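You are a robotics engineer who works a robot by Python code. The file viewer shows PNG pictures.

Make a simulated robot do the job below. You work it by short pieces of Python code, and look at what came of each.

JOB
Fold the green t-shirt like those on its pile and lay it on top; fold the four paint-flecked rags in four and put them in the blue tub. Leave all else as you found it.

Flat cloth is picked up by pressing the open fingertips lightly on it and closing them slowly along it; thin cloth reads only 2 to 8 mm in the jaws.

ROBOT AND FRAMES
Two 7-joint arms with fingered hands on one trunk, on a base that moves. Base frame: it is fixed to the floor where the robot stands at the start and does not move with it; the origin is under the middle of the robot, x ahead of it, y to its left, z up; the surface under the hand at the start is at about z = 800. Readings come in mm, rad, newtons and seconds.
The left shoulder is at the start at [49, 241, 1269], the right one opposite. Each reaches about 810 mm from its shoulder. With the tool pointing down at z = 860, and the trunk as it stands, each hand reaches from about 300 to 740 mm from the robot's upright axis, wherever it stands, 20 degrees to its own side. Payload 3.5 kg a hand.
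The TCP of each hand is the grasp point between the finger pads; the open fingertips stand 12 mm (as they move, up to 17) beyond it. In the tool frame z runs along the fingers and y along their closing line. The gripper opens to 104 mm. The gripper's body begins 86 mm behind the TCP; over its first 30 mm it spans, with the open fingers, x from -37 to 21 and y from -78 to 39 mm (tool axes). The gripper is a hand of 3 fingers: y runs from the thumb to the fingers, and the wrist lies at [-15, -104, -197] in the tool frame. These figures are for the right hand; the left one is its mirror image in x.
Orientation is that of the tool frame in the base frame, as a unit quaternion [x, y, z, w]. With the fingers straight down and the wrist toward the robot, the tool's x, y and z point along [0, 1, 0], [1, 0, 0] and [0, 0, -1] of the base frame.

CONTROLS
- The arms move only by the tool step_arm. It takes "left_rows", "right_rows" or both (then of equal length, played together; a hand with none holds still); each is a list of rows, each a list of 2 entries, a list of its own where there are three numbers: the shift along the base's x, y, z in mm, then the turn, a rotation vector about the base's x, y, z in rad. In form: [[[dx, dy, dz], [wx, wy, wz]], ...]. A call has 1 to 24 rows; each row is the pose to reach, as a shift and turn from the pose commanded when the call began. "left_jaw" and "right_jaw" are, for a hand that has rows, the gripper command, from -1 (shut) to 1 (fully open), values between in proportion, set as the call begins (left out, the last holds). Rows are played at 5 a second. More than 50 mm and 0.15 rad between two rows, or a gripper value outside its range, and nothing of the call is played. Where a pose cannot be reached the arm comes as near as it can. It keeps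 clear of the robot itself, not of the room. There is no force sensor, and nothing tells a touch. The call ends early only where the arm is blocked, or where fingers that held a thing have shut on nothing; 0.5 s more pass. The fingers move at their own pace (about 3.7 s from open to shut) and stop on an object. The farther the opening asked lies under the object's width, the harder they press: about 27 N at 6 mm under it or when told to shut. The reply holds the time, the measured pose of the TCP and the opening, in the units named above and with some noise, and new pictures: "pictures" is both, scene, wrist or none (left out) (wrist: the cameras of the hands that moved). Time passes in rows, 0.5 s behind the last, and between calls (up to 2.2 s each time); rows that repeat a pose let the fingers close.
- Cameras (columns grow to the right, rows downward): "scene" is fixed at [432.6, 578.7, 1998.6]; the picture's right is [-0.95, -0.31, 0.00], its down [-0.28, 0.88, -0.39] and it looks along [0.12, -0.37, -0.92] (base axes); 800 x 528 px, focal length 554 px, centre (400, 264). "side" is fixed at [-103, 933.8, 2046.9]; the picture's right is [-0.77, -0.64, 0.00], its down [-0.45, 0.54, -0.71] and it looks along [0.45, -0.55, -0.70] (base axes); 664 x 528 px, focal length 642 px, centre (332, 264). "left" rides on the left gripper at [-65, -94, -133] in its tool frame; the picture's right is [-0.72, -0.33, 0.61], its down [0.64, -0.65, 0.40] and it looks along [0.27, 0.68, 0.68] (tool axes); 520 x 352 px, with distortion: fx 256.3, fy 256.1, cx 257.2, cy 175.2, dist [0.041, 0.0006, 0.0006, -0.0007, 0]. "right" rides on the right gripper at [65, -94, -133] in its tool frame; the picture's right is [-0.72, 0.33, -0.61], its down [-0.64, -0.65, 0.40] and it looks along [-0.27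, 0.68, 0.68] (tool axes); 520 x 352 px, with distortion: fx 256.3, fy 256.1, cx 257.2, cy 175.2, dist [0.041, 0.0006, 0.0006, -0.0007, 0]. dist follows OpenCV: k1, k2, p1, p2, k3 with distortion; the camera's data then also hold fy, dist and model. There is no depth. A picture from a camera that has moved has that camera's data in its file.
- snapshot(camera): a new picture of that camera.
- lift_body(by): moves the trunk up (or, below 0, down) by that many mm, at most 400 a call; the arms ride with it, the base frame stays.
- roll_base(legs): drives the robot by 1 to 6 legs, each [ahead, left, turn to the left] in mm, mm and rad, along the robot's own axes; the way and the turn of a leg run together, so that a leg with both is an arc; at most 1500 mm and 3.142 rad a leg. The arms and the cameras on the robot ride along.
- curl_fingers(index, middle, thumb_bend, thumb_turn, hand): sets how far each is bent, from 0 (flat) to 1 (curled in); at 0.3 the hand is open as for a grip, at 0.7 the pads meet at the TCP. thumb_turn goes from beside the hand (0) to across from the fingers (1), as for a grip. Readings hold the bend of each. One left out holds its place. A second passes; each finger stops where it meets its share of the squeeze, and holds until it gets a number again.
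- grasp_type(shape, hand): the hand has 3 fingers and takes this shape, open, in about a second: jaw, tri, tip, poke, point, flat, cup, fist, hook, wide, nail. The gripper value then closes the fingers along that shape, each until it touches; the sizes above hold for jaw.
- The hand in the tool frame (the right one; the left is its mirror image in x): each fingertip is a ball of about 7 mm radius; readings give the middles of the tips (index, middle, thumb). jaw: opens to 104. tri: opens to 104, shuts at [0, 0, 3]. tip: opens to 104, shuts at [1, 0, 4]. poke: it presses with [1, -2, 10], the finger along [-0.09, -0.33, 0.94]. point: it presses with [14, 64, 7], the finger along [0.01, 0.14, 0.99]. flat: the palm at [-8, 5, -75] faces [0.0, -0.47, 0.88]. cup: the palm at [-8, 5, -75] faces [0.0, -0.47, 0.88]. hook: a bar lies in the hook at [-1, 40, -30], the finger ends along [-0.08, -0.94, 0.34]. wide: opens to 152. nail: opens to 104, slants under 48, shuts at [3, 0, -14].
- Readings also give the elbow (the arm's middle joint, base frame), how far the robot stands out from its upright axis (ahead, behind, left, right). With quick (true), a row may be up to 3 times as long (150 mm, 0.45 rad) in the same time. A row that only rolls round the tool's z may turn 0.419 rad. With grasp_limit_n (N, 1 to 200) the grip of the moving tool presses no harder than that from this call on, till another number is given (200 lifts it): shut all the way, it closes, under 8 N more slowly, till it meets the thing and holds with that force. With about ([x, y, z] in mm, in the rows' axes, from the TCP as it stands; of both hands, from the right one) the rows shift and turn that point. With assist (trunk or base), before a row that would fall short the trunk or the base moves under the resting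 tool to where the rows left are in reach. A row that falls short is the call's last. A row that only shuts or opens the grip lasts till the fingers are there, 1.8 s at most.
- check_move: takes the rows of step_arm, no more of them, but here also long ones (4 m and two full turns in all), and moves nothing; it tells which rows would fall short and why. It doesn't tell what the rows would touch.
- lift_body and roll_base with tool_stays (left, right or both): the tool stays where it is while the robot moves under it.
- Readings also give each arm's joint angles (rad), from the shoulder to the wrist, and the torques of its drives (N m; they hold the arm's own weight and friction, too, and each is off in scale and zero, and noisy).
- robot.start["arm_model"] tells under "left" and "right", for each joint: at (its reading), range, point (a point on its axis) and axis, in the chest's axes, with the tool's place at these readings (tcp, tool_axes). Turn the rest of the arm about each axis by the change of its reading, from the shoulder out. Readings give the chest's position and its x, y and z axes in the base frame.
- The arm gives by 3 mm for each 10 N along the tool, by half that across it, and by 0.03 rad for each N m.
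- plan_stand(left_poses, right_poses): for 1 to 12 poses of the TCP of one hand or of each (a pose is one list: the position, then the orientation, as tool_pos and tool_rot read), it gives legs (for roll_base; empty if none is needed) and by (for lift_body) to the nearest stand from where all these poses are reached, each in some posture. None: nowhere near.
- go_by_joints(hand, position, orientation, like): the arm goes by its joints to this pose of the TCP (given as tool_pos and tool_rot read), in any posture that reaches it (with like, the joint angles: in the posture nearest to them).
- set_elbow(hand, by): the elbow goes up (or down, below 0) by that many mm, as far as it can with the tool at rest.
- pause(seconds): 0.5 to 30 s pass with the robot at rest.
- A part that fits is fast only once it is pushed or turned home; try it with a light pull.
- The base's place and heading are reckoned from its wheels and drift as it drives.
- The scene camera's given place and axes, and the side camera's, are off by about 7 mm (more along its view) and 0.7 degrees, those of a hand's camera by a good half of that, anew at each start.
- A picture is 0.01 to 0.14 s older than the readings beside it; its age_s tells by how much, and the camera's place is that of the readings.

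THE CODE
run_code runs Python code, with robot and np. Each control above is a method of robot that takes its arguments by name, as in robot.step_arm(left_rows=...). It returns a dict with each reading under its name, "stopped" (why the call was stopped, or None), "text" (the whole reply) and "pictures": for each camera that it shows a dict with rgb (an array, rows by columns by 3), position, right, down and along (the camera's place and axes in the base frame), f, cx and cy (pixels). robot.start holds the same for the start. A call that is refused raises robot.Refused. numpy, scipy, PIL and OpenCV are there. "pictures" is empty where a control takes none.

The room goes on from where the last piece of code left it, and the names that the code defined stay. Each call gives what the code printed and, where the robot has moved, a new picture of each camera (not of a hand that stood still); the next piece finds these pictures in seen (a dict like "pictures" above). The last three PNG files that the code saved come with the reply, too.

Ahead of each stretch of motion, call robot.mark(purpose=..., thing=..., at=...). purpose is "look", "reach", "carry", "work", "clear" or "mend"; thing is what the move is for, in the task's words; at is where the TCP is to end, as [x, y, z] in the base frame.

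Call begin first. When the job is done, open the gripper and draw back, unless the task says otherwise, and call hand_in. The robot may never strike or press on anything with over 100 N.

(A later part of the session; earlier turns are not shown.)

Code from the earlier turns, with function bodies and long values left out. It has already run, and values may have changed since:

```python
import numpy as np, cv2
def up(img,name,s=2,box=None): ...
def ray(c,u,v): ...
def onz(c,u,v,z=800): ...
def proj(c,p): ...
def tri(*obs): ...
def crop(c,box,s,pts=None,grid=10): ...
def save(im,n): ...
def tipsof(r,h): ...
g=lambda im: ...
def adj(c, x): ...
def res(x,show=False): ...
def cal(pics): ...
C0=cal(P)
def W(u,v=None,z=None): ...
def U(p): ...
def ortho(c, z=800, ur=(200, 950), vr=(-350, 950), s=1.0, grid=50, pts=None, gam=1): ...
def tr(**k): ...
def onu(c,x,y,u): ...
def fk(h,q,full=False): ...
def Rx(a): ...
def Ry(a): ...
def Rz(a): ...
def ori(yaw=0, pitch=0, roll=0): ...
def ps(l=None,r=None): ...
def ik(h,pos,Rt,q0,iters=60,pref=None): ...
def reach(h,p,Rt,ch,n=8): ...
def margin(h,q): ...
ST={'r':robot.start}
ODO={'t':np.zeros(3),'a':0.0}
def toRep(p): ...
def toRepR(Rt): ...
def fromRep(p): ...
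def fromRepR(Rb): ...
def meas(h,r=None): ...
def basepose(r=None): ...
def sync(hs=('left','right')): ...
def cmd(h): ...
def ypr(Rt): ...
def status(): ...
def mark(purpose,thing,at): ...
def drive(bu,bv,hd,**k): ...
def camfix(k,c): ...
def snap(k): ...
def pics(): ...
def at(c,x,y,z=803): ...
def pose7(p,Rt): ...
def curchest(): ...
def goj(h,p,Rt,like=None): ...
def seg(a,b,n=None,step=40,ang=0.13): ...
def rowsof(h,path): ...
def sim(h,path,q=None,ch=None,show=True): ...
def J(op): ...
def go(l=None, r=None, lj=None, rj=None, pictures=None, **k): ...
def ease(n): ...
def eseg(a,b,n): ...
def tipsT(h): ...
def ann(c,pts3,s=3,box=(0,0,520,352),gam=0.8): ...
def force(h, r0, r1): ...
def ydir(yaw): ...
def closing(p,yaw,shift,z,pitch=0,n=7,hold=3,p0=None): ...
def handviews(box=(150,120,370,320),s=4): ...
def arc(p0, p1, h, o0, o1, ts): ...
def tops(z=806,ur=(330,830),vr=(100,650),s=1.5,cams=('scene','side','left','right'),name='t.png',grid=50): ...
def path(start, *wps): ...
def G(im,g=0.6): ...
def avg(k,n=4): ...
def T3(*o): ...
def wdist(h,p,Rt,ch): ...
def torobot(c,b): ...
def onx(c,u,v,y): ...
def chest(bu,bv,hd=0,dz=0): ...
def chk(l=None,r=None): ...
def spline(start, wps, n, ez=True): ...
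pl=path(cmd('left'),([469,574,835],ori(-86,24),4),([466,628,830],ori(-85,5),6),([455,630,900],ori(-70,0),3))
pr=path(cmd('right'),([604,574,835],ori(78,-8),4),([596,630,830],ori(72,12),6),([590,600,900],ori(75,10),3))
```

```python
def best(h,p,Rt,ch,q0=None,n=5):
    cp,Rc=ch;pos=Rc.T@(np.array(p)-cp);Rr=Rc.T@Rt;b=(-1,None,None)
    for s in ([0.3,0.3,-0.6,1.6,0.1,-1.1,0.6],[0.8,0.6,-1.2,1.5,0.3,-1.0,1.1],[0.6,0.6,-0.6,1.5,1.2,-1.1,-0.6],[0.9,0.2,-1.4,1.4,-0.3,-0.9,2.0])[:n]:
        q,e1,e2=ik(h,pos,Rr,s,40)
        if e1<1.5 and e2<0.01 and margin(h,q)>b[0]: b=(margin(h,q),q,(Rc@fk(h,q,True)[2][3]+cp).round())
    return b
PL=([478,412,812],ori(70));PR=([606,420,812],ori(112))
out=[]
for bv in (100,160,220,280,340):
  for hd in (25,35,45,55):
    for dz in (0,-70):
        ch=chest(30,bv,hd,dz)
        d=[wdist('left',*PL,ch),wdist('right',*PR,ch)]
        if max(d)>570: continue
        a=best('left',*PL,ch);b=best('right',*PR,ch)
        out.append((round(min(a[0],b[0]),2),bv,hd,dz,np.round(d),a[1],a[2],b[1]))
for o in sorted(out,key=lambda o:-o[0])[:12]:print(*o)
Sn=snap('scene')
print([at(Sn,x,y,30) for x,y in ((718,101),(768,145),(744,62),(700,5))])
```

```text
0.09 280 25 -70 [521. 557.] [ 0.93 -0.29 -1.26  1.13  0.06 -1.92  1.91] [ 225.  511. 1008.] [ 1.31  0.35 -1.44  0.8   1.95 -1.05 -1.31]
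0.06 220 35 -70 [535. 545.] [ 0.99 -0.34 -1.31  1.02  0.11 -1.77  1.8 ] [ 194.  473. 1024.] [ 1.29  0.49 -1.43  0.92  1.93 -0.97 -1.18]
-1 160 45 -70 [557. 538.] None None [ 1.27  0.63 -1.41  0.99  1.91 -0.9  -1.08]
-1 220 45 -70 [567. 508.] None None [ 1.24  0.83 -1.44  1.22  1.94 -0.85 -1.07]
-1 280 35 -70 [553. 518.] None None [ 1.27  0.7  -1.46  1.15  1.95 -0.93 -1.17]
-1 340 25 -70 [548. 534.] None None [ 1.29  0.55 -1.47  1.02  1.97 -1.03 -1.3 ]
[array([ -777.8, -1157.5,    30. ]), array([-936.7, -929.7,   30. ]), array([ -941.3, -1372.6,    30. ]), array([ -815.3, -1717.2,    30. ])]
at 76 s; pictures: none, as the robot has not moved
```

```python
PL=([476,408,812],ori(55));PR=([610,423,812],ori(100))
for bu,bv,hd in ((35,300,22),(35,260,25),(35,240,30),(35,300,15),(35,340,15)):
    ch=chest(bu,bv,hd,-70)
    print(bu,bv,hd,np.round([wdist('left',*PL,ch),wdist('right',*PR,ch)]),best('left',*PL,ch),best('right',*PR,ch),best('left',[488,425,1060],ori(55,0),ch)[:2],best('right',[607,445,1060],ori(100,0),ch)[:2],sep='\n   ')
print('pile')
QL=[([500,-125,1060],ori(-35)),([315,-125,850],ori(-35))];QR=[([510,-240,1060],ori(10)),([325,-240,850],ori(10))]
for bu,bv,hd,dz in ((-60,-170,-10,-70),(-100,-170,-10,-70),(-60,-100,-10,-70),(-80,-60,-25,-70),(-40,-100,-10,0)):
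    ch=chest(bu,bv,hd,dz)
    print(bu,bv,hd,dz,[(round(wdist(h,*P_,ch)),round(best(h,*P_,ch)[0],2)) for h,Q in (('left',QL),('right',QR)) for P_ in Q])
```

```text
35
   300
   22
   [490. 540.]
   (np.float64(0.11759559088926852), array([ 0.93, -0.17, -1.34,  1.34,  0.1 , -1.89,  1.81]), array([234., 554., 998.]))
   (np.float64(0.8007303454680348), array([ 1.3 ,  0.4 , -1.47,  0.97,  1.85, -0.9 , -1.04]), array([ 469.,  118., 1088.]))
   (np.float64(0.040683090834112035), array([ 1.86, -0.1 , -1.53,  1.53,  1.17, -1.97,  2.09]))
   (np.float64(0.684596962410652), array([ 1.9 ,  0.44, -1.71,  1.16,  2.18, -1.08, -0.76]))
35
   260
   25
   [484. 545.]
   (np.float64(0.16256335616504347), array([ 0.95, -0.12, -1.35,  1.38,  0.14, -1.84,  1.77]), array([ 221.,  543., 1001.]))
   (np.float64(0.7643511384079387), array([ 1.3 ,  0.36, -1.45,  0.92,  1.83, -0.89, -1.  ]), array([ 476.,  112., 1087.]))
   (np.float64(0.0644817924284069), array([ 1.83, -0.05, -1.51,  1.56,  1.12, -1.94,  2.01]))
   (np.float64(0.6928549652396632), array([ 1.63,  0.38, -1.2 ,  1.11,  1.72, -1.31, -0.62]))
35
   240
   30
   [494. 535.]
   (np.float64(0.23260378100746593), array([ 0.98, -0.16, -1.38,  1.32,  0.16, -1.77,  1.72]), array([ 205.,  528., 1009.]))
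   (np.float64(0.8689516752337743), array([ 1.29,  0.47, -1.46,  1.01,  1.81, -0.84, -0.92]), array([ 494.,  100., 1088.]))
   (np.float64(0.07443031498231423), array([ 1.79, -0.1 , -1.46,  1.49,  1.03, -1.93,  1.89]))
   (np.float64(0.7066645567170753), array([ 1.62,  0.48, -1.19,  1.19,  1.7 , -1.3 , -0.55]))
35
   300
   15
   [466. 568.]
   (np.float64(0.07278961788367116), array([ 0.44, -0.33, -0.73,  1.49, -0.69, -1.8 ,  1.28]), array([168., 465., 939.]))
   (np.float64(0.5209309765718071), array([ 1.32,  0.12, -1.43,  0.64,  1.88, -1.  , -1.21]), array([ 437.,  151., 1088.]))
   (np.float64(0.04621073656726393), array([ 1.91,  0.05, -1.59,  1.67,  1.27, -1.96,  2.22]))
   (np.float64(0.5751568659647777), array([ 1.66,  0.17, -1.21,  0.91,  1.77, -1.35, -0.78]))
35
   340
   15
   [487. 553.]
   (np.float64(0.041559606447790776), array([ 0.79, -0.2 , -1.19,  1.37, -0.1 , -1.97,  1.75]), array([240., 555., 976.]))
   (np.float64(0.6840759824662384), array([ 1.31,  0.28, -1.46,  0.85,  1.89, -0.98, -1.17]), array([ 444.,  142., 1087.]))
   (np.float64(0.05686271849742419), array([ 1.94, -0.08, -1.61,  1.57,  1.31, -1.95,  2.25]))
   (np.float64(0.6486062008239057), array([ 1.65,  0.32, -1.22,  1.07,  1.79, -1.36, -0.76]))
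pile
-60 -170 -10 -70 [(394, np.float64(0.66)), (266, np.float64(0.12)), (472, np.float64(0.59)), (334, np.float64(0.39))]
-100 -170 -10 -70 [(432, np.float64(0.84)), (296, np.float64(0.24)), (510, np.float64(0.51)), (366, np.float64(0.53))]
-60 -100 -10 -70 [(419, np.float64(0.74)), (301, np.float64(0.26)), (455, np.float64(0.7)), (310, np.float64(0.29))]
-80 -60 -25 -70 [(390, np.float64(0.64)), (283, np.float64(0.19)), (534, np.float64(0.39)), (378, np.float64(0.59))]
-40 -100 -10 0 [(417, np.float64(0.77)), (344, np.float64(0.43)), (451, np.float64(0.81)), (350, np.float64(0.46))]
at 76 s; pictures: none, as the robot has not moved
```

```python
def ok(l=None,r=None):
    k={};n=max(len(l or []),len(r or []))
    for h,pa in (('left',l),('right',r)):
        if pa:
            pa=list(pa)+[pa[-1]]*(n-len(pa))
            if len(pa)>24: pa=[pa[int(round(i))] for i in np.linspace(0,len(pa)-1,24)]
            k[h+'_rows']=rowsof(h,pa)
    x=robot.check_move(**k);g='every row is in reach' in x['text']
    if not g: print(x['text'])
    return g
mark('reach','green t-shirt',[610,423,855])
r=drive(30,240,30);status()
pl=spline(cmd('left'),[([425,490,900],(0,0)),([477,408,858],(55,3))],18)
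pr=spline(cmd('right'),[([590,490,900],(97,5)),([611,422,858],(100,3))],18)
sim('left',pl[2::3]);sim('right',pr[2::3])
if ok(pl,pr):
    go(pl,pr,38,38);status()
    C={k:snap(k) for k in ('left','right')}
    save(np.hstack([ortho(C['left'],812,(430,660),(350,560),4,10,tipsT('left')),ortho(C['right'],812,(430,660),(350,560),4,10,tipsT('right'))]),'b.png')
```

```text
t 78.0 stopped: None base [ 30.4 242.5  30.1] chest [  72.  265. 1201.] bow 7.5
  left [352.8 584.7 900.2] [-54.6  -0.1  -0.1] cmd [352.8 584.7 900.2] open 21.8 q [ 1.17  0.83 -1.21  1.82  1.6  -1.08 -0.65] elb [  37.  759. 1094.]
  right [490.8 591.5 900. ] [90.4 10.   0. ] cmd [490.8 591.5 900. ] open 21.8 q [ 1.2   0.18 -1.17  1.26  1.1  -0.86 -0.13] elb [ 457.  180. 1062.]
[372. 561. 900.] [ 1.18  0.79 -1.25  1.9   1.37 -1.   -0.26] 0.62 0.0 [  48.  755. 1092.]
[397. 528. 900.] [ 1.18  0.68 -1.29  1.98  0.98 -1.05  0.33] 0.54 0.0 [  76.  740. 1081.]
[424. 491. 900.] [ 1.15  0.47 -1.3   1.98  0.63 -1.33  0.87] 0.53 0.0 [ 122.  703. 1058.]
[448. 456. 891.] [ 1.11  0.22 -1.33  1.86  0.4  -1.62  1.26] 0.38 0.0 [ 168.  644. 1038.]
[466. 427. 873.] [ 1.07 -0.01 -1.36  1.62  0.24 -1.81  1.53] 0.2 0.0 [ 197.  579. 1025.]
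[477. 408. 858.] [ 1.04 -0.18 -1.36  1.39  0.15 -1.89  1.7 ] 0.12 0.0 [ 211.  529. 1024.]
[516. 574. 900.] [ 1.21  0.21 -1.15  1.21  1.2  -0.88 -0.26] 0.62 0.0 [ 464.  170. 1068.]
[548. 546. 900.] [ 1.23  0.26 -1.12  1.16  1.33 -0.93 -0.43] 0.67 0.0 [ 472.  157. 1075.]
[577. 513. 900.] [ 1.24  0.32 -1.09  1.12  1.42 -0.99 -0.58] 0.73 0.0 [ 479.  140. 1080.]
[595. 478. 898.] [ 1.23  0.4  -1.07  1.13  1.48 -1.04 -0.68] 0.8 0.0 [ 485.  119. 1081.]
[607. 445. 877.] [ 1.19  0.45 -1.06  1.12  1.52 -1.06 -0.78] 0.86 0.0 [ 485.  100. 1074.]
[611. 422. 858.] [ 1.15  0.5  -1.05  1.13  1.55 -1.05 -0.85] 0.9 0.0 [ 483.   85. 1066.]
t 82.2 stopped: None base [ 30.3 242.1  30.1] chest [  73.  265. 1201.] bow 7.5
  left [477.  408.1 858.2] [54.9  3.1 -0.2] cmd [477. 408. 858.] open 37.0 q [ 1.12 -0.17 -1.45  1.39  0.28 -1.87  1.79] elb [ 220.  540. 1040.]
  right [610.9 422.2 857.7] [100.3   3.2   0. ] cmd [611. 422. 858.] open 37.7 q [ 1.13  0.49 -1.01  1.13  1.52 -1.07 -0.85] elb [ 481.   87. 1062.]
at 82 s; pictures: scene, right, left, side, b.png
```

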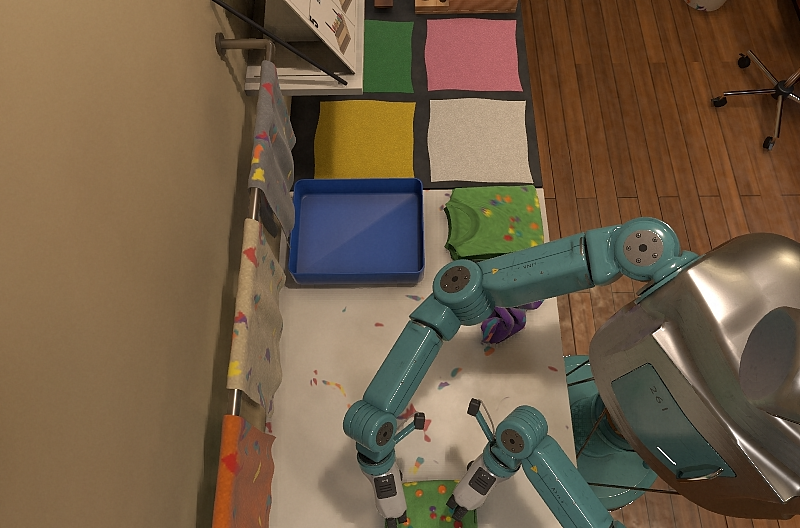

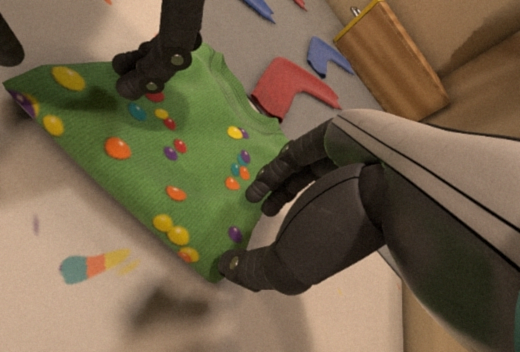

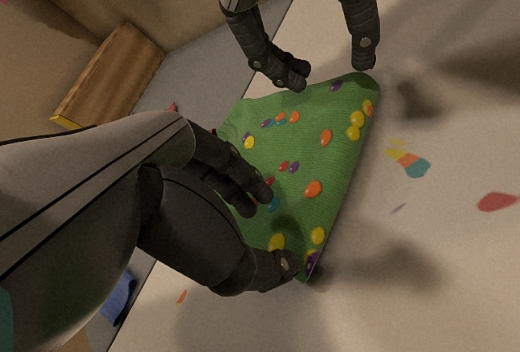

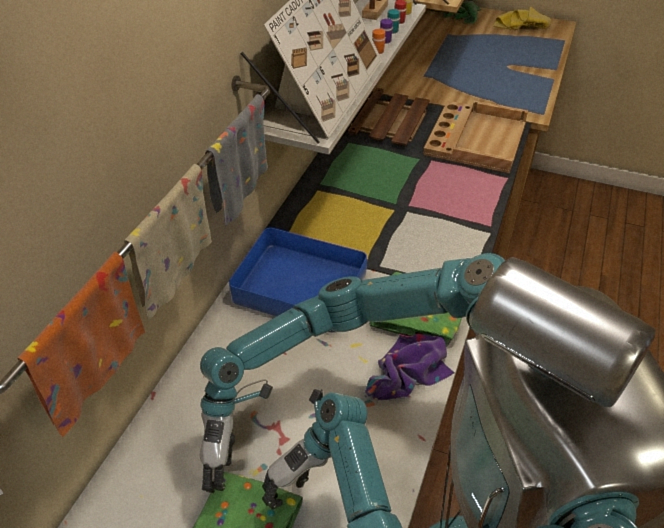

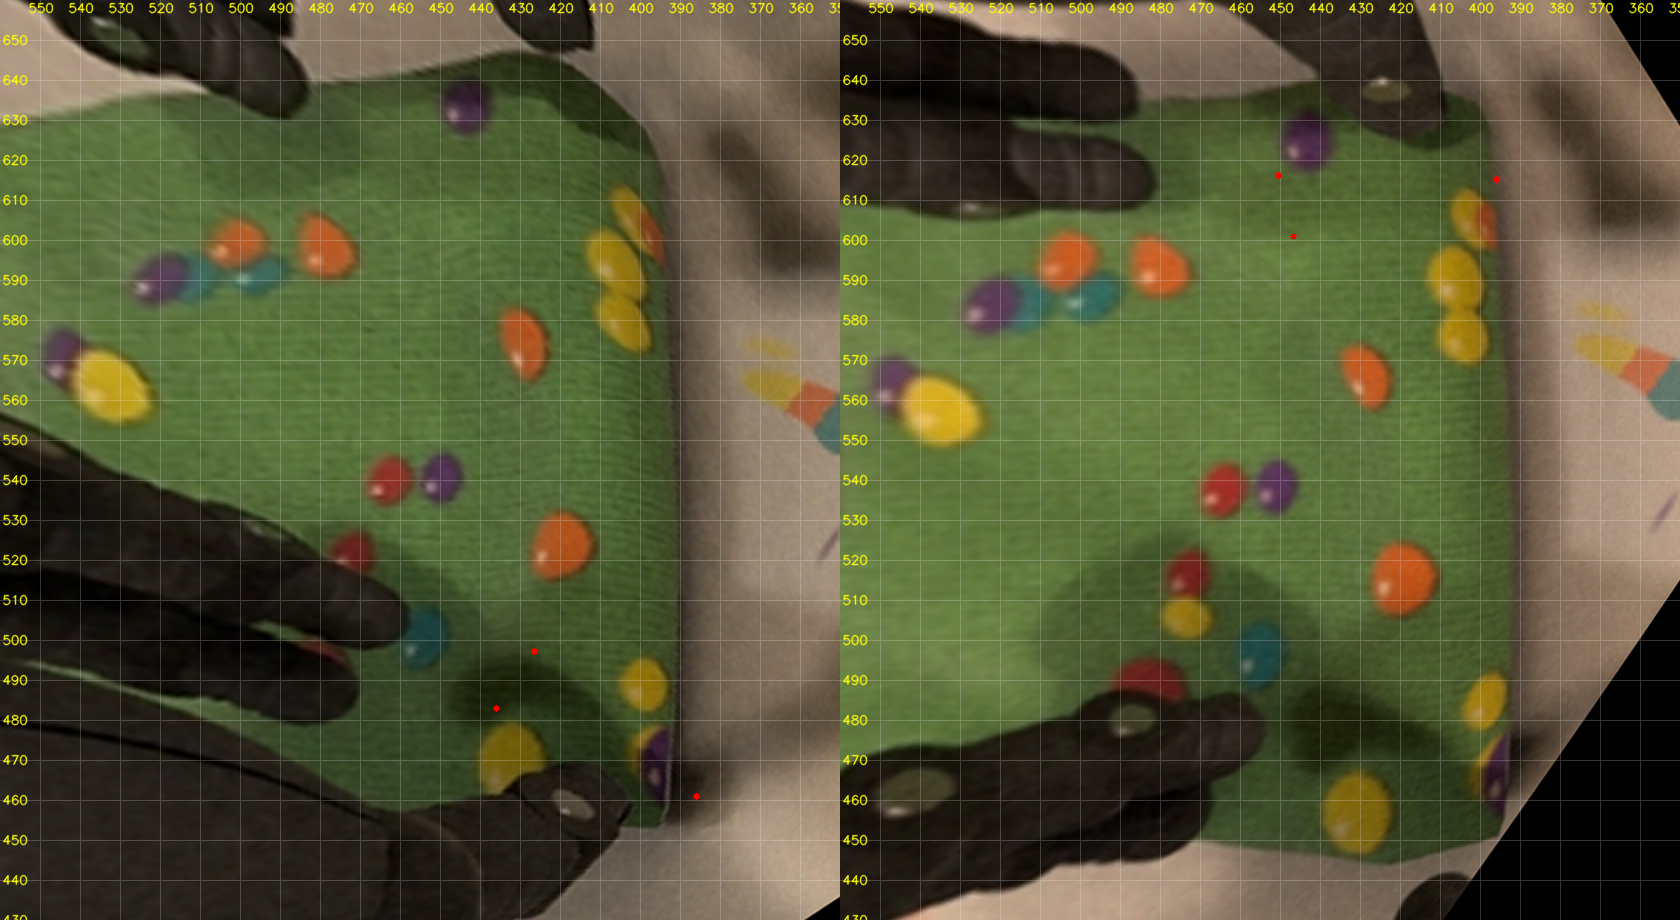

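```python
gl=np.array([477,408,814.]);gr=np.array([613,416.5,814.])
r0=ST['r']
go(eseg(cmd('left'),(gl,ori(55,6)),6),eseg(cmd('right'),(gr,ori(100,6)),6));status()
for h in ('left','right'):print(tipsT(h),force(h,r0,ST['r'])[0])
mark('carry','green t-shirt',[320,-240,850])
go(closing(gl,55,20,813,5,n=8,hold=2),closing(gr,100,20,813,5,n=8,hold=2),0,0);status()
for h in ('left','right'):print(ST['r'][h+'_fingertips'],tipsT(h))
C=handviews((110,90,410,350),3)
```

```text
t 83.8 stopped: None base [ 30.3 242.1  30.1] chest [  72.  265. 1202.] bow 7.5
  left [477.  407.8 815.8] [55.1  6.1 -0. ] cmd [477. 408. 814.] open 37.2 q [ 1.09 -0.19 -1.57  1.28  0.25 -1.77  1.87] elb [ 217.  529. 1032.]
  right [612.6 417.2 816.6] [100.2   6.2  -0.1] cmd [613.  416.5 814. ] open 37.9 q [ 1.05  0.46 -0.97  1.02  1.57 -1.   -1.02] elb [ 469.   88. 1042.]
[[497.2  426.15 814.24]
 [482.95 435.62 814.1 ]
 [461.14 385.67 809.75]] [-1.  -0.2  5.7]
[[602.46 441.68 815.99]
 [618.61 444.56 815.23]
 [616.66 391.   810.29]] [0.9 0.4 5.2]
t 86.3 stopped: None base [ 30.3 242.   30.1] chest [  71.  265. 1202.] bow 7.4
  left [488.9 423.6 817.1] [55.   5.5 -0.4] cmd [488.5 424.4 813. ] open 0.0 q [ 1.11 -0.17 -1.55  1.26  0.26 -1.72  1.84] elb [ 217.  537. 1036.]
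  right [608.9 437.9 818.2] [100.2   5.7  -0.2] cmd [609.5 436.2 813. ] open 0.0 q [ 1.08  0.4  -0.98  0.97  1.54 -1.   -1.  ] elb [ 468.  107. 1044.]
[[-5.4, 4.4, 4.4], [10.6, 4.4, 2.9], [-0.3, -11.5, 3.0]] [[496.07 424.41 813.18]
 [482.88 433.48 814.55]
 [482.74 414.26 813.01]]
[[6.0, 4.0, 3.5], [-9.8, 5.3, 3.5], [1.3, -15.1, 4.6]] [[602.27 441.07 815.09]
 [617.59 445.13 815.29]
 [610.25 423.3  812.11]]
at 87 s; pictures: scene, right, left, side, h.png
```

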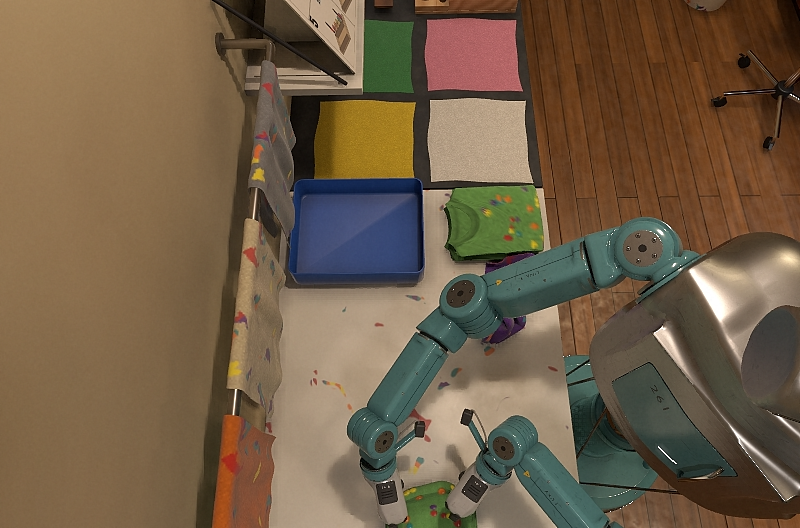

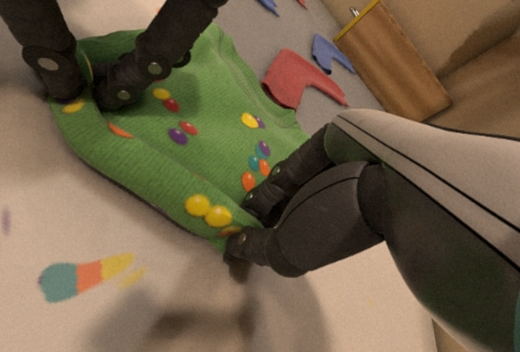

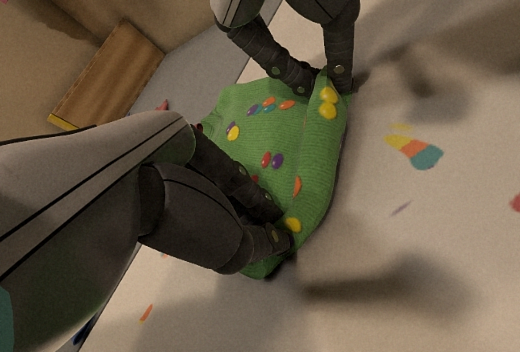

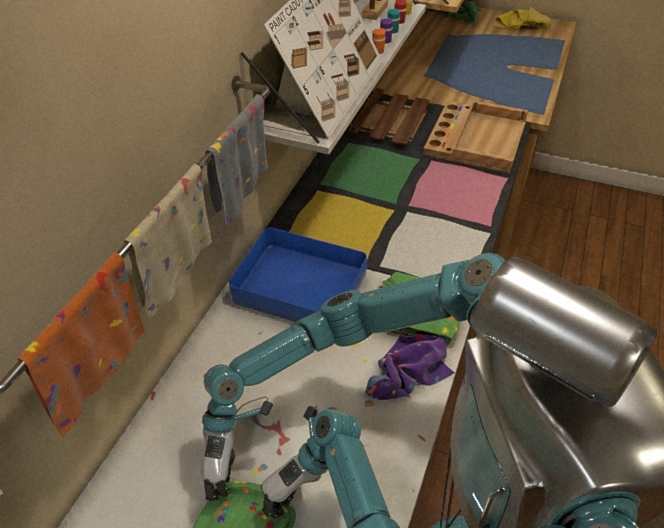

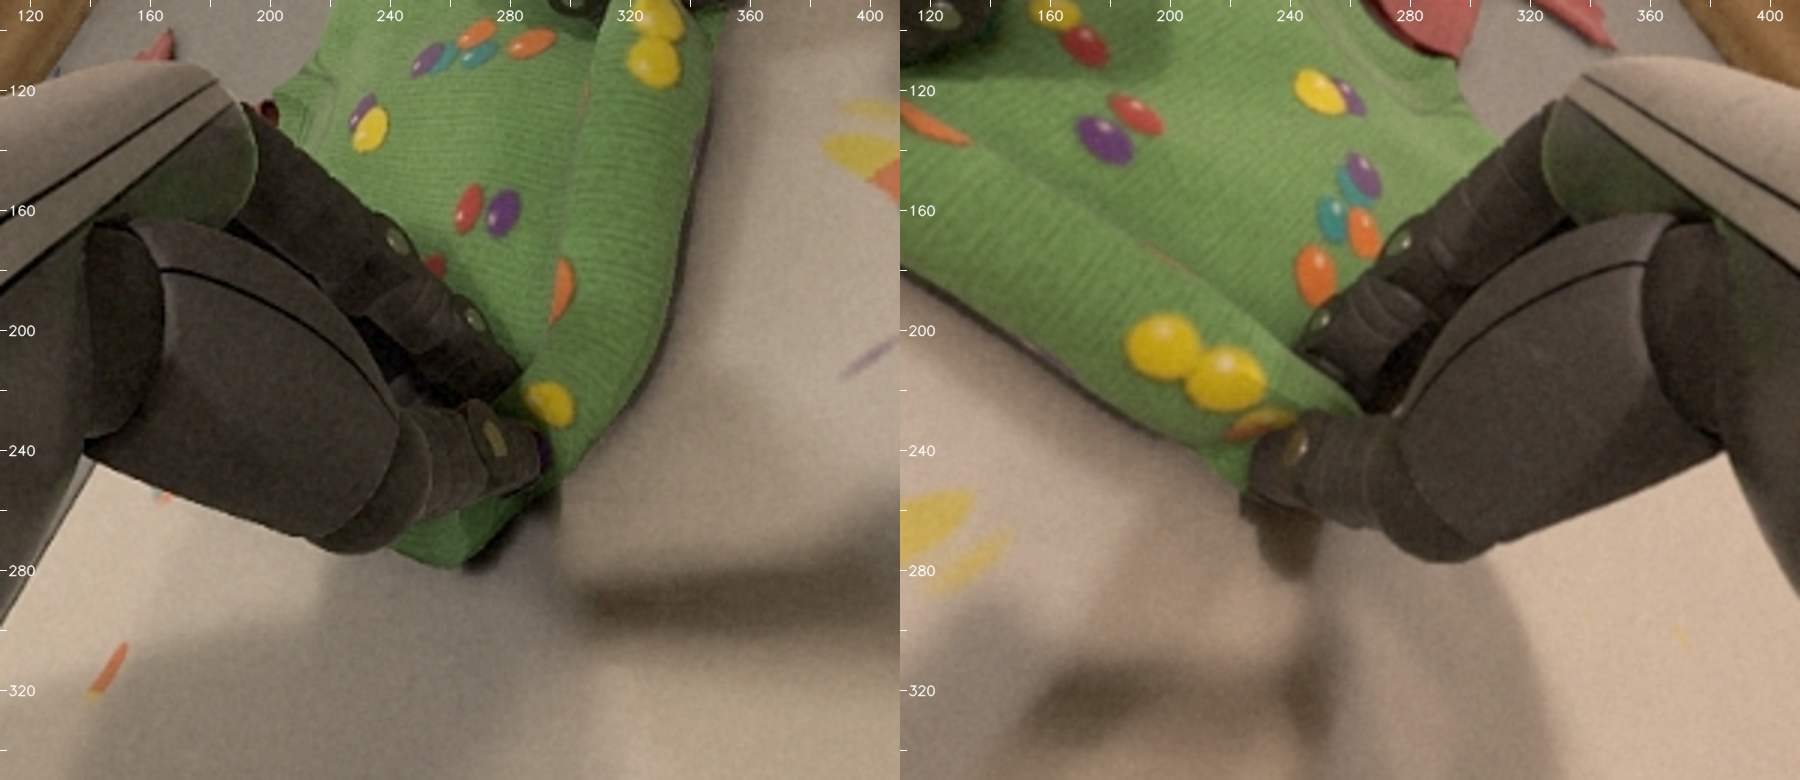

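```python
G0={h:(meas(h)[0],ypr(meas(h)[1])) for h in ('left','right')}
c0=(G0['left'][0]+G0['right'][0])/2
def pair(h,c,phi,pitch=5,spread=0):
    p,o=G0[h];d=p-c0;d=d*(1+spread/np.linalg.norm(d));d[2]=0
    return (np.array(c,float)+Rz(phi)@d,(o[0]+phi,pitch))
wp=[([548,445,870],0,8,1),([535,510,985],-12,12,2),([505,580,1085],-44.5,15,3)]
pl=spline(cmd('left'),[pair('left',*w) for w in wp],18);pr=spline(cmd('right'),[pair('right',*w) for w in wp],18)
print([round(np.linalg.norm(a[0]-b[0])) for a,b in zip(pl,pr)])
sim('left',pl[2::3]);sim('right',pr[2::3])
if ok(pl,pr):
    go(pl,pr);status()
```

```text
[122, 122, 123, 123, 124, 124, 125, 126, 126, 126, 126, 126, 125, 125, 125, 125, 126, 127]
[487. 434. 858.] [ 1.17 -0.13 -1.52  1.38  0.28 -1.83  1.82] 0.18 0.0 [ 222.  551. 1050.]
[483. 461. 916.] [ 1.26 -0.04 -1.46  1.57  0.32 -1.92  1.75] 0.09 0.0 [ 222.  586. 1074.]
[474. 507. 975.] [ 1.36  0.16 -1.39  1.81  0.4  -1.9   1.6 ] 0.11 0.0 [ 204.  644. 1103.]
[ 466.  551. 1025.] [ 1.44  0.37 -1.31  1.97  0.51 -1.75  1.41] 0.25 0.0 [ 169.  697. 1131.]
[ 460.  591. 1063.] [ 1.48  0.58 -1.22  2.03  0.67 -1.51  1.14] 0.48 0.0 [ 121.  739. 1151.]
[ 455.  619. 1085.] [ 1.5   0.72 -1.16  2.    0.85 -1.3   0.89] 0.51 0.0 [  85.  759. 1162.]
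[609. 447. 853.] [ 1.12  0.42 -0.97  1.03  1.55 -1.03 -0.94] 0.82 0.0 [ 473.  104. 1055.]
[607. 468. 908.] [ 1.18  0.42 -0.96  1.12  1.53 -1.05 -0.79] 0.83 0.0 [ 482.  107. 1073.]
[600. 497. 969.] [ 1.27  0.43 -0.99  1.26  1.42 -1.01 -0.47] 0.83 0.0 [ 490.  111. 1094.]
[ 588.  518. 1021.] [ 1.35  0.43 -1.03  1.41  1.21 -1.   -0.04] 0.83 0.0 [ 497.  114. 1115.]
[ 570.  533. 1061.] [ 1.42  0.4  -1.08  1.57  0.94 -1.11  0.43] 0.8 0.0 [ 499.  127. 1133.]
[ 555.  541. 1085.] [ 1.47  0.34 -1.1   1.64  0.76 -1.28  0.73] 0.73 0.0 [ 497.  147. 1146.]
t 90.8 stopped: None base [ 30.3 242.   30.1] chest [  73.  265. 1200.] bow 7.6
  left [ 454.8  618.6 1084.8] [10.4 14.9 -0.2] cmd [ 454.8  618.8 1085. ] open 0.0 q [ 1.55  0.74 -1.21  2.01  0.87 -1.27  0.91] elb [  84.  762. 1171.]
  right [ 555.4  541.1 1085. ] [55.7 14.9 -0.1] cmd [ 555.2  541.2 1085. ] open 0.0 q [ 1.47  0.33 -1.08  1.64  0.75 -1.3   0.72] elb [ 498.  149. 1142.]
at 91 s; pictures: scene, right, left, side
```

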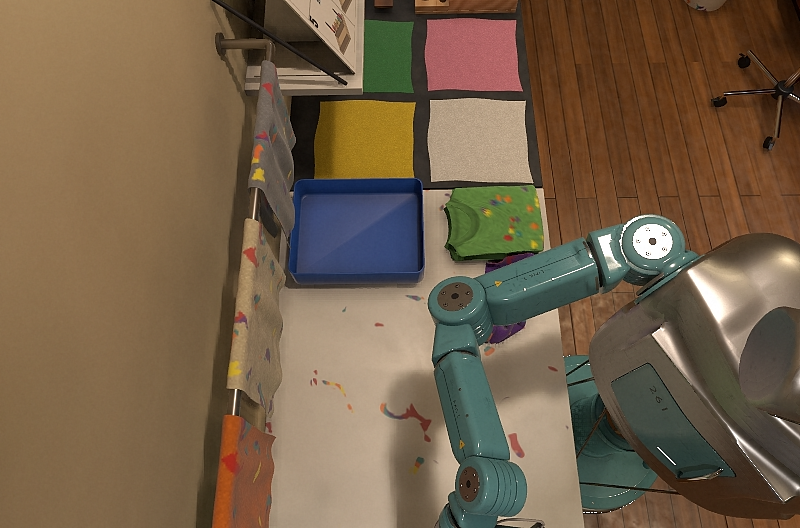

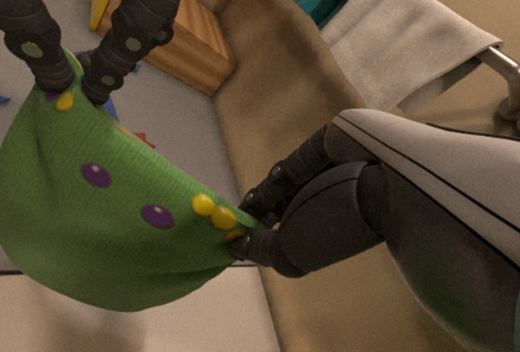

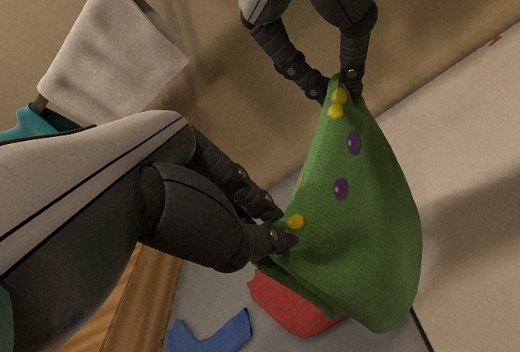

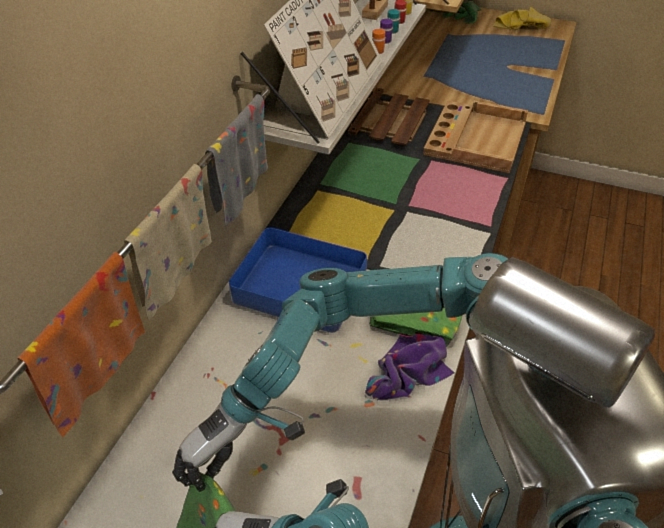

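```python
r=drive(-80,-100,-15);status()
C={k:avg(k,2) for k in ('scene','side','left','right')}
save(np.hstack([G(crop(C['scene'],(370,130,600,320),4),0.8),G(crop(C['side'],(290,160,490,350),4),0.8)]),'a.png')
save(np.hstack([G(crop(C['left'],(200,30,520,352),2.6),0.7),G(crop(C['right'],(0,30,320,352),2.6),0.7)]),'b.png')
```

```text
t 94.8 stopped: None base [ -80.3 -104.3  -15. ] chest [ -36. -117. 1200.] bow 7.6
  left [ 484.4 -138.1 1084.7] [-34.6  14.9  -0. ] cmd [ 484.4 -138.1 1084.7] open 0.0 q [ 1.55  0.74 -1.21  2.01  0.87 -1.28  0.92] elb [ 324.  226. 1171.]
  right [ 500.7 -263.6 1085.2] [10.6 15.2  0.1] cmd [ 500.7 -263.6 1085.2] open 0.0 q [ 1.46  0.33 -1.08  1.64  0.75 -1.29  0.72] elb [ 182. -500. 1141.]
at 96 s; pictures: scene, right, left, side, a.png, b.png
```

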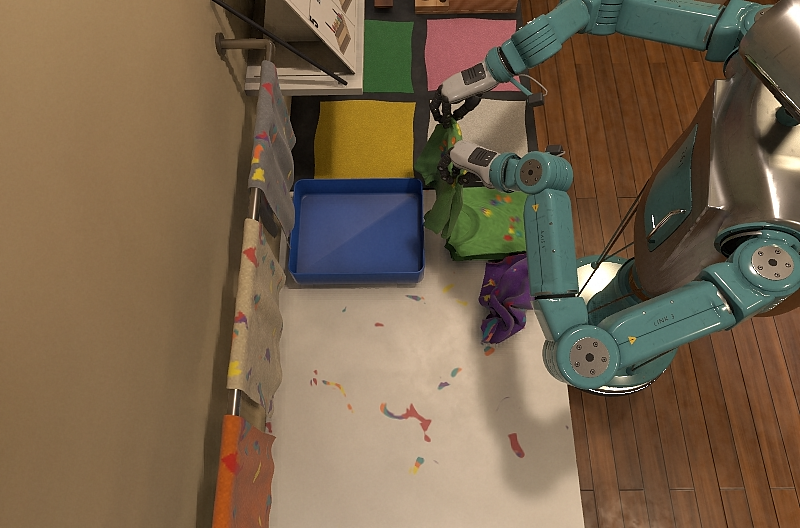

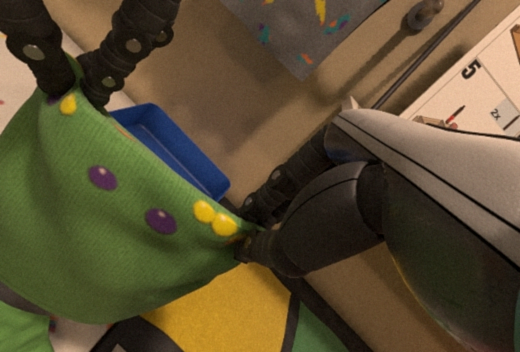

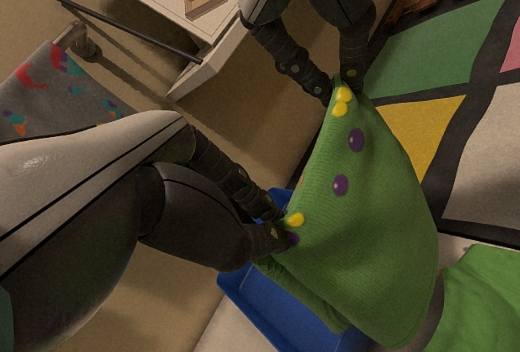

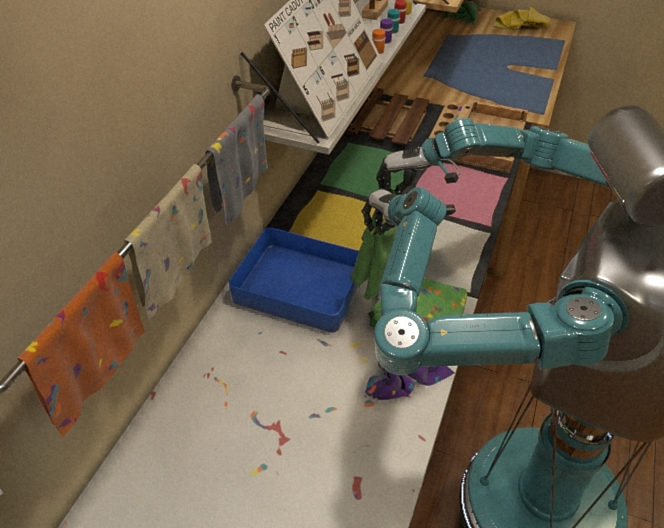

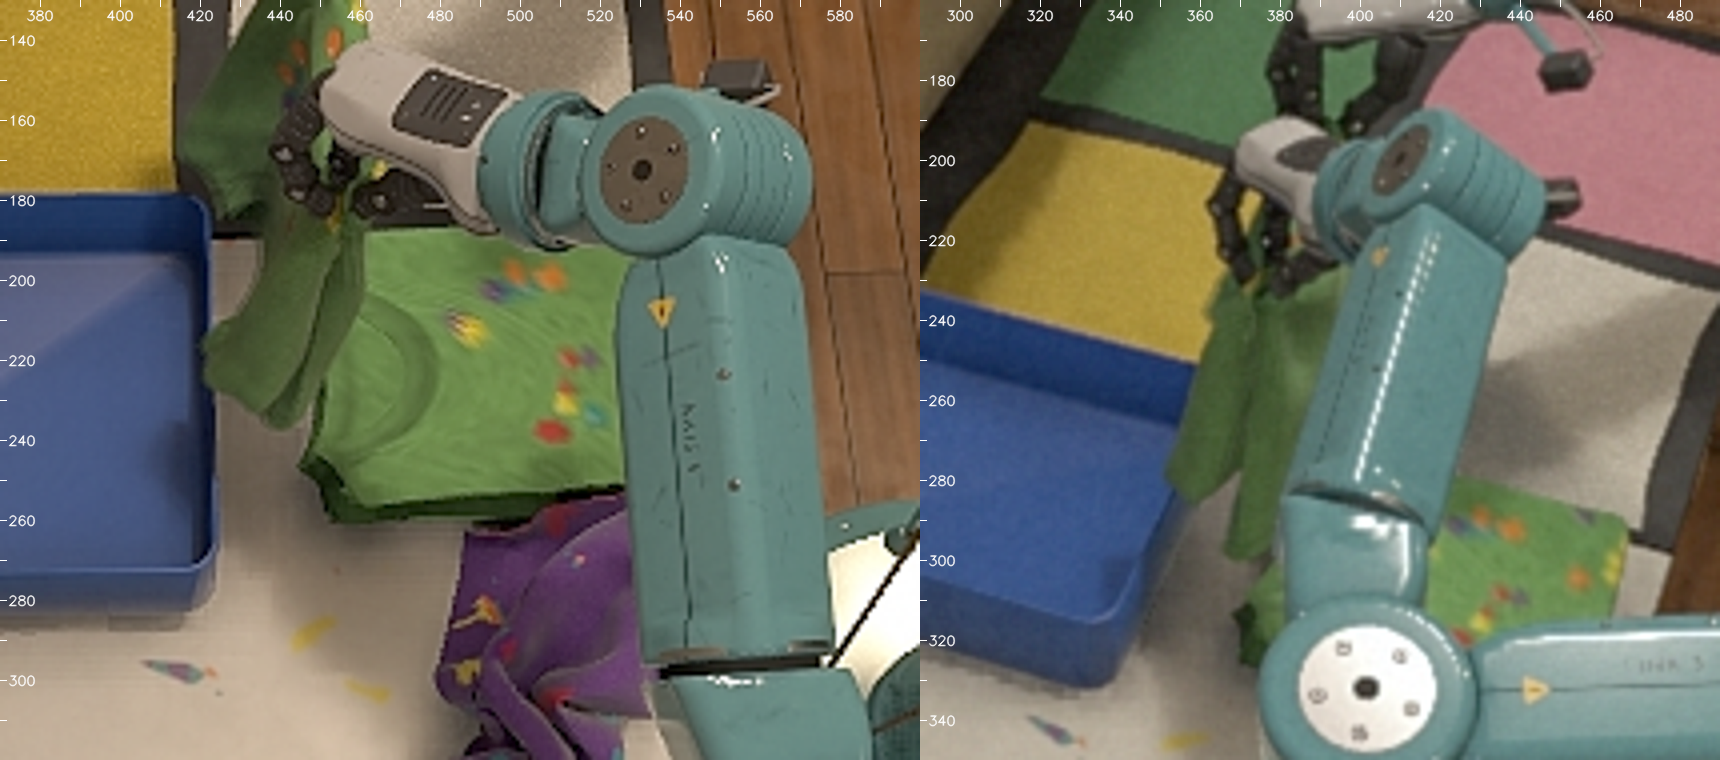

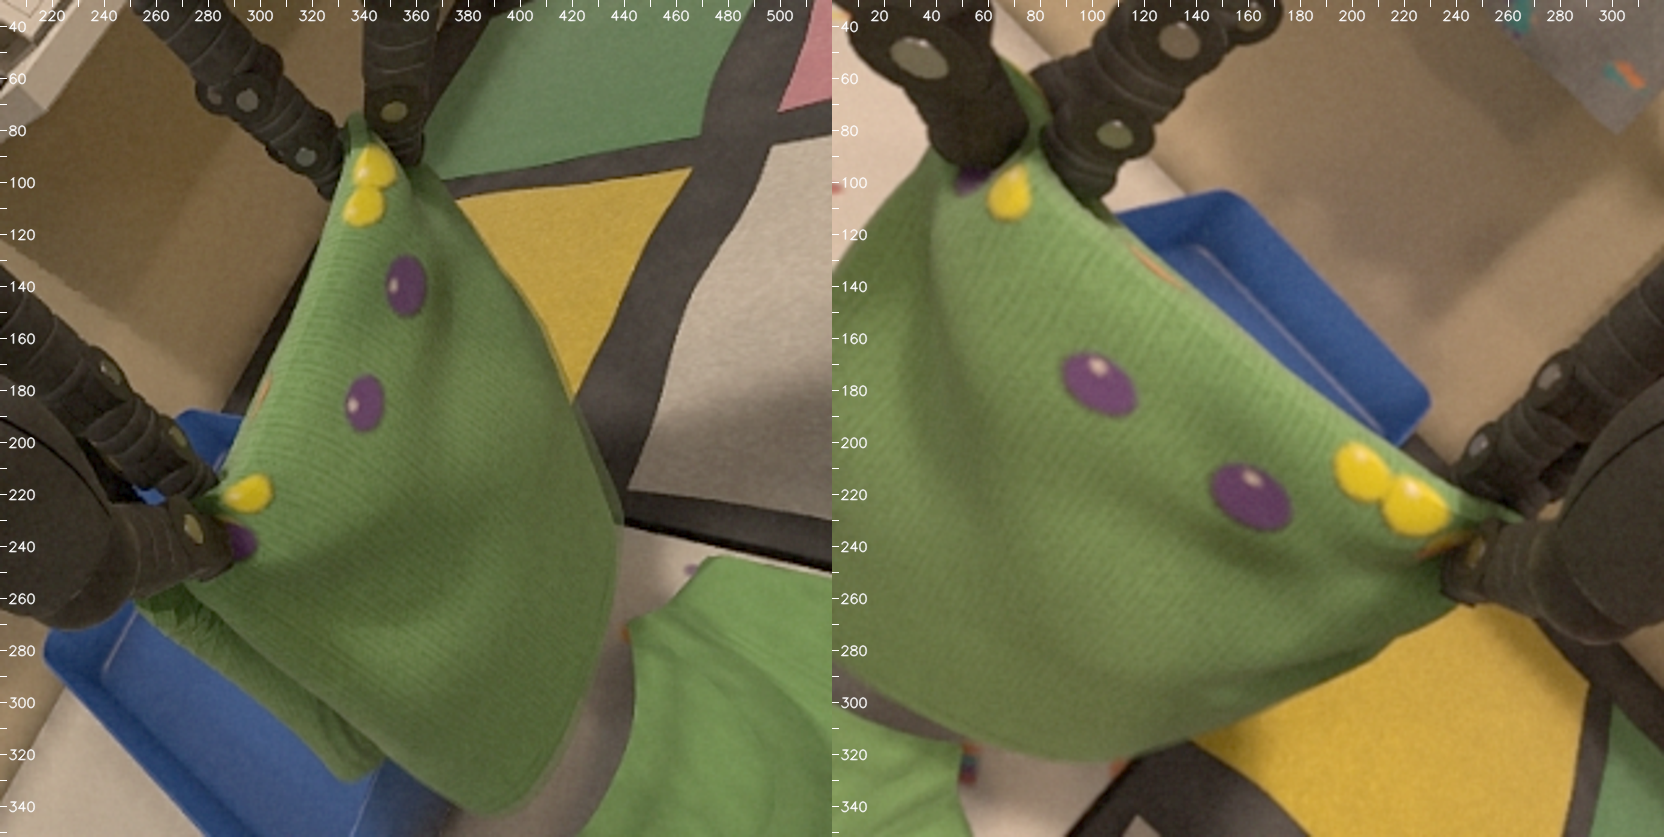

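```python
print('white mat corner',at(C['left'],441,218,803),at(C0['scene'],432,182,803),at(C0['right'],558/3,794/3,803))
print('yellow corner',at(C['left'],466,94,803),at(C0['scene'],415.5,102.5,803))
print('pile corner',at(C['left'],472,243.5,833),'tip',at(C['left'],441,271,833))
for h in ('left','right'):
    t=tipsT(h);print(h,proj(C['scene'],[W(p) for p in t]),proj(C['side'],[W(p) for p in t]))
print('hem corner',T3((C['scene'],440,237),(C['side'],369,299),(C['left'],396,343)))
print('shoulder',T3((C['scene'],428,229),(C['side'],357,286),(C['left'],334,330)))
print('fingers',T3((C['scene'],450,181),(C['side'],371,227)),tipsT('left'))
save(np.hstack([ortho(C['left'],803,(400,700),(-600,-200),2,20),ortho(C0['scene'],803,(400,700),(-600,-200),2,20)]),'a.png')
```

```text
white mat corner [ 516.1 -294.1  803. ] [ 519.9 -293.4  803. ] [ 522.4 -293.8  803. ]
yellow corner [ 549.7 -534.7  803. ] [ 558.1 -535.6  803. ]
pile corner [ 465.8 -256.3  833. ] tip [ 484.3 -213.8  833. ]
left [[458.57 173.29]
 [453.28 180.95]
 [463.54 179.13]] [[380.32 226.15]
 [373.37 229.42]
 [382.44 230.9 ]]
right [[448.93 124.78]
 [444.63 119.28]
 [454.11 119.9 ]] [[389.15 195.79]
 [387.81 192.07]
 [395.24 194.46]]
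hem corner (array([ 499.6, -121.6,  849.9]), [8.1, 6.2, 5.6])
shoulder (array([ 528. , -102.8,  912.6]), [12.0, 6.9, 7.8])
fingers (array([ 502.3, -125.3, 1089.1]), [1.3, 1.3]) [[ 485.46 -145.98 1081.04]
 [ 496.25 -128.64 1081.92]
 [ 476.36 -134.   1079.53]]
at 96 s; pictures: a.png
```

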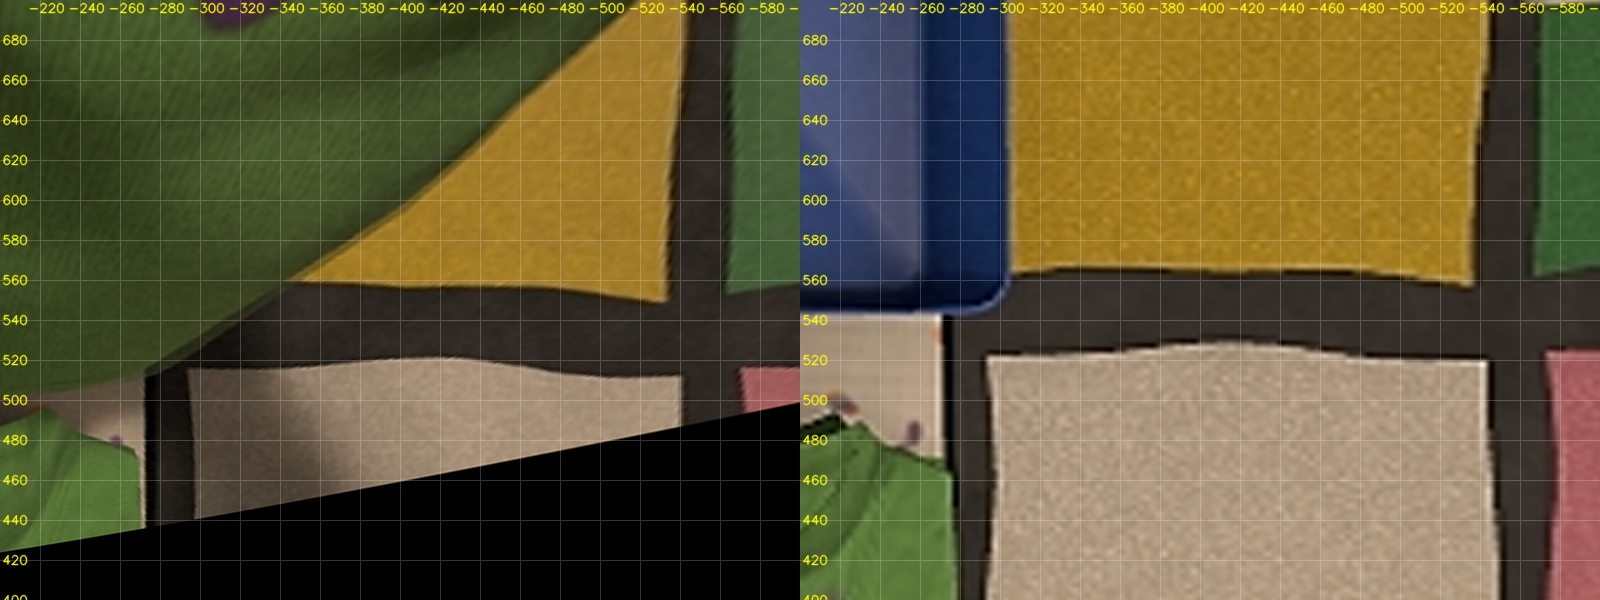

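```python
ODO['t']=np.array([-2.,0,0])
ph=-89.5
wp=[([492,-180,1048],ph,15,3),([447,-181,1000],ph,17,3),([385,-182,935],ph,19,3),([338,-183,885],ph,18,2),([311,-184,860],ph,16,1)]
pl=spline(cmd('left'),[pair('left',*w) for w in wp],22);pr=spline(cmd('right'),[pair('right',*w) for w in wp],22)
sim('left',pl[3::3]);sim('right',pr[3::3])
if ok(pl,pr):
    go(pl,pr);status()
    C=tops(858,(230,560),(-330,0),2.4,grid=20)
```

```text
[ 484. -117. 1049.] [ 1.46  0.82 -1.23  2.08  0.8  -1.21  0.93] 0.43 0.0 [ 315.  250. 1154.]
[ 458. -118. 1017.] [ 1.38  0.85 -1.27  2.2   0.65 -1.21  1.04] 0.32 0.0 [ 307.  258. 1135.]
[ 421. -118.  981.] [ 1.26  0.86 -1.33  2.32  0.44 -1.24  1.16] 0.19 0.0 [ 297.  263. 1111.]
[ 385. -119.  944.] [ 1.14  0.85 -1.4   2.4   0.22 -1.28  1.25] 0.11 0.0 [ 285.  264. 1084.]
[ 352. -120.  908.] [ 1.02  0.83 -1.48  2.43  0.04 -1.32  1.31] 0.08 0.0 [ 273.  260. 1058.]
[ 324. -121.  879.] [ 0.94  0.79 -1.54  2.43 -0.09 -1.36  1.34] 0.08 0.0 [ 262.  254. 1037.]
[ 303. -123.  860.] [ 0.89  0.75 -1.58  2.42 -0.14 -1.39  1.35] 0.09 0.0 [ 256.  247. 1024.]
[ 500. -243. 1050.] [ 1.4   0.3  -1.13  1.67  0.66 -1.27  0.78] 0.7 0.0 [ 187. -491. 1122.]
[ 474. -244. 1017.] [ 1.31  0.37 -1.16  1.81  0.57 -1.27  0.86] 0.7 0.0 [ 170. -506. 1098.]
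[ 437. -244.  981.] [ 1.2   0.45 -1.21  1.98  0.43 -1.27  0.96] 0.54 0.0 [ 145. -523. 1070.]
[ 401. -245.  944.] [ 1.08  0.51 -1.27  2.1   0.27 -1.26  1.03] 0.41 0.0 [ 118. -534. 1045.]
[ 368. -245.  908.] [ 0.98  0.56 -1.32  2.17  0.14 -1.25  1.09] 0.34 0.0 [  93. -541. 1025.]
[ 340. -245.  879.] [ 0.9   0.6  -1.37  2.21  0.04 -1.25  1.12] 0.3 0.0 [  72. -544. 1011.]
[ 319. -245.  860.] [ 0.85  0.61 -1.4   2.23  0.   -1.26  1.14] 0.28 0.0 [  60. -546. 1004.]
t 101.8 stopped: None base [ -75.3 -104.4  -15. ] chest [ -31. -117. 1201.] bow 7.5
  left [ 303.9 -123.1  861.9] [-34.5  16.3   0.2] cmd [ 303.2 -123.   860. ] open 0.0 q [ 0.87  0.75 -1.57  2.42 -0.15 -1.4   1.34] elb [ 254.  248. 1022.]
  right [ 320.1 -244.8  863.4] [10.5 16.5  0.2] cmd [ 318.8 -245.   860. ] open 0.0 q [ 0.84  0.61 -1.38  2.23 -0.01 -1.25  1.13] elb [  58. -544. 1002.]
at 102 s; pictures: scene, right, left, side, t.png
```

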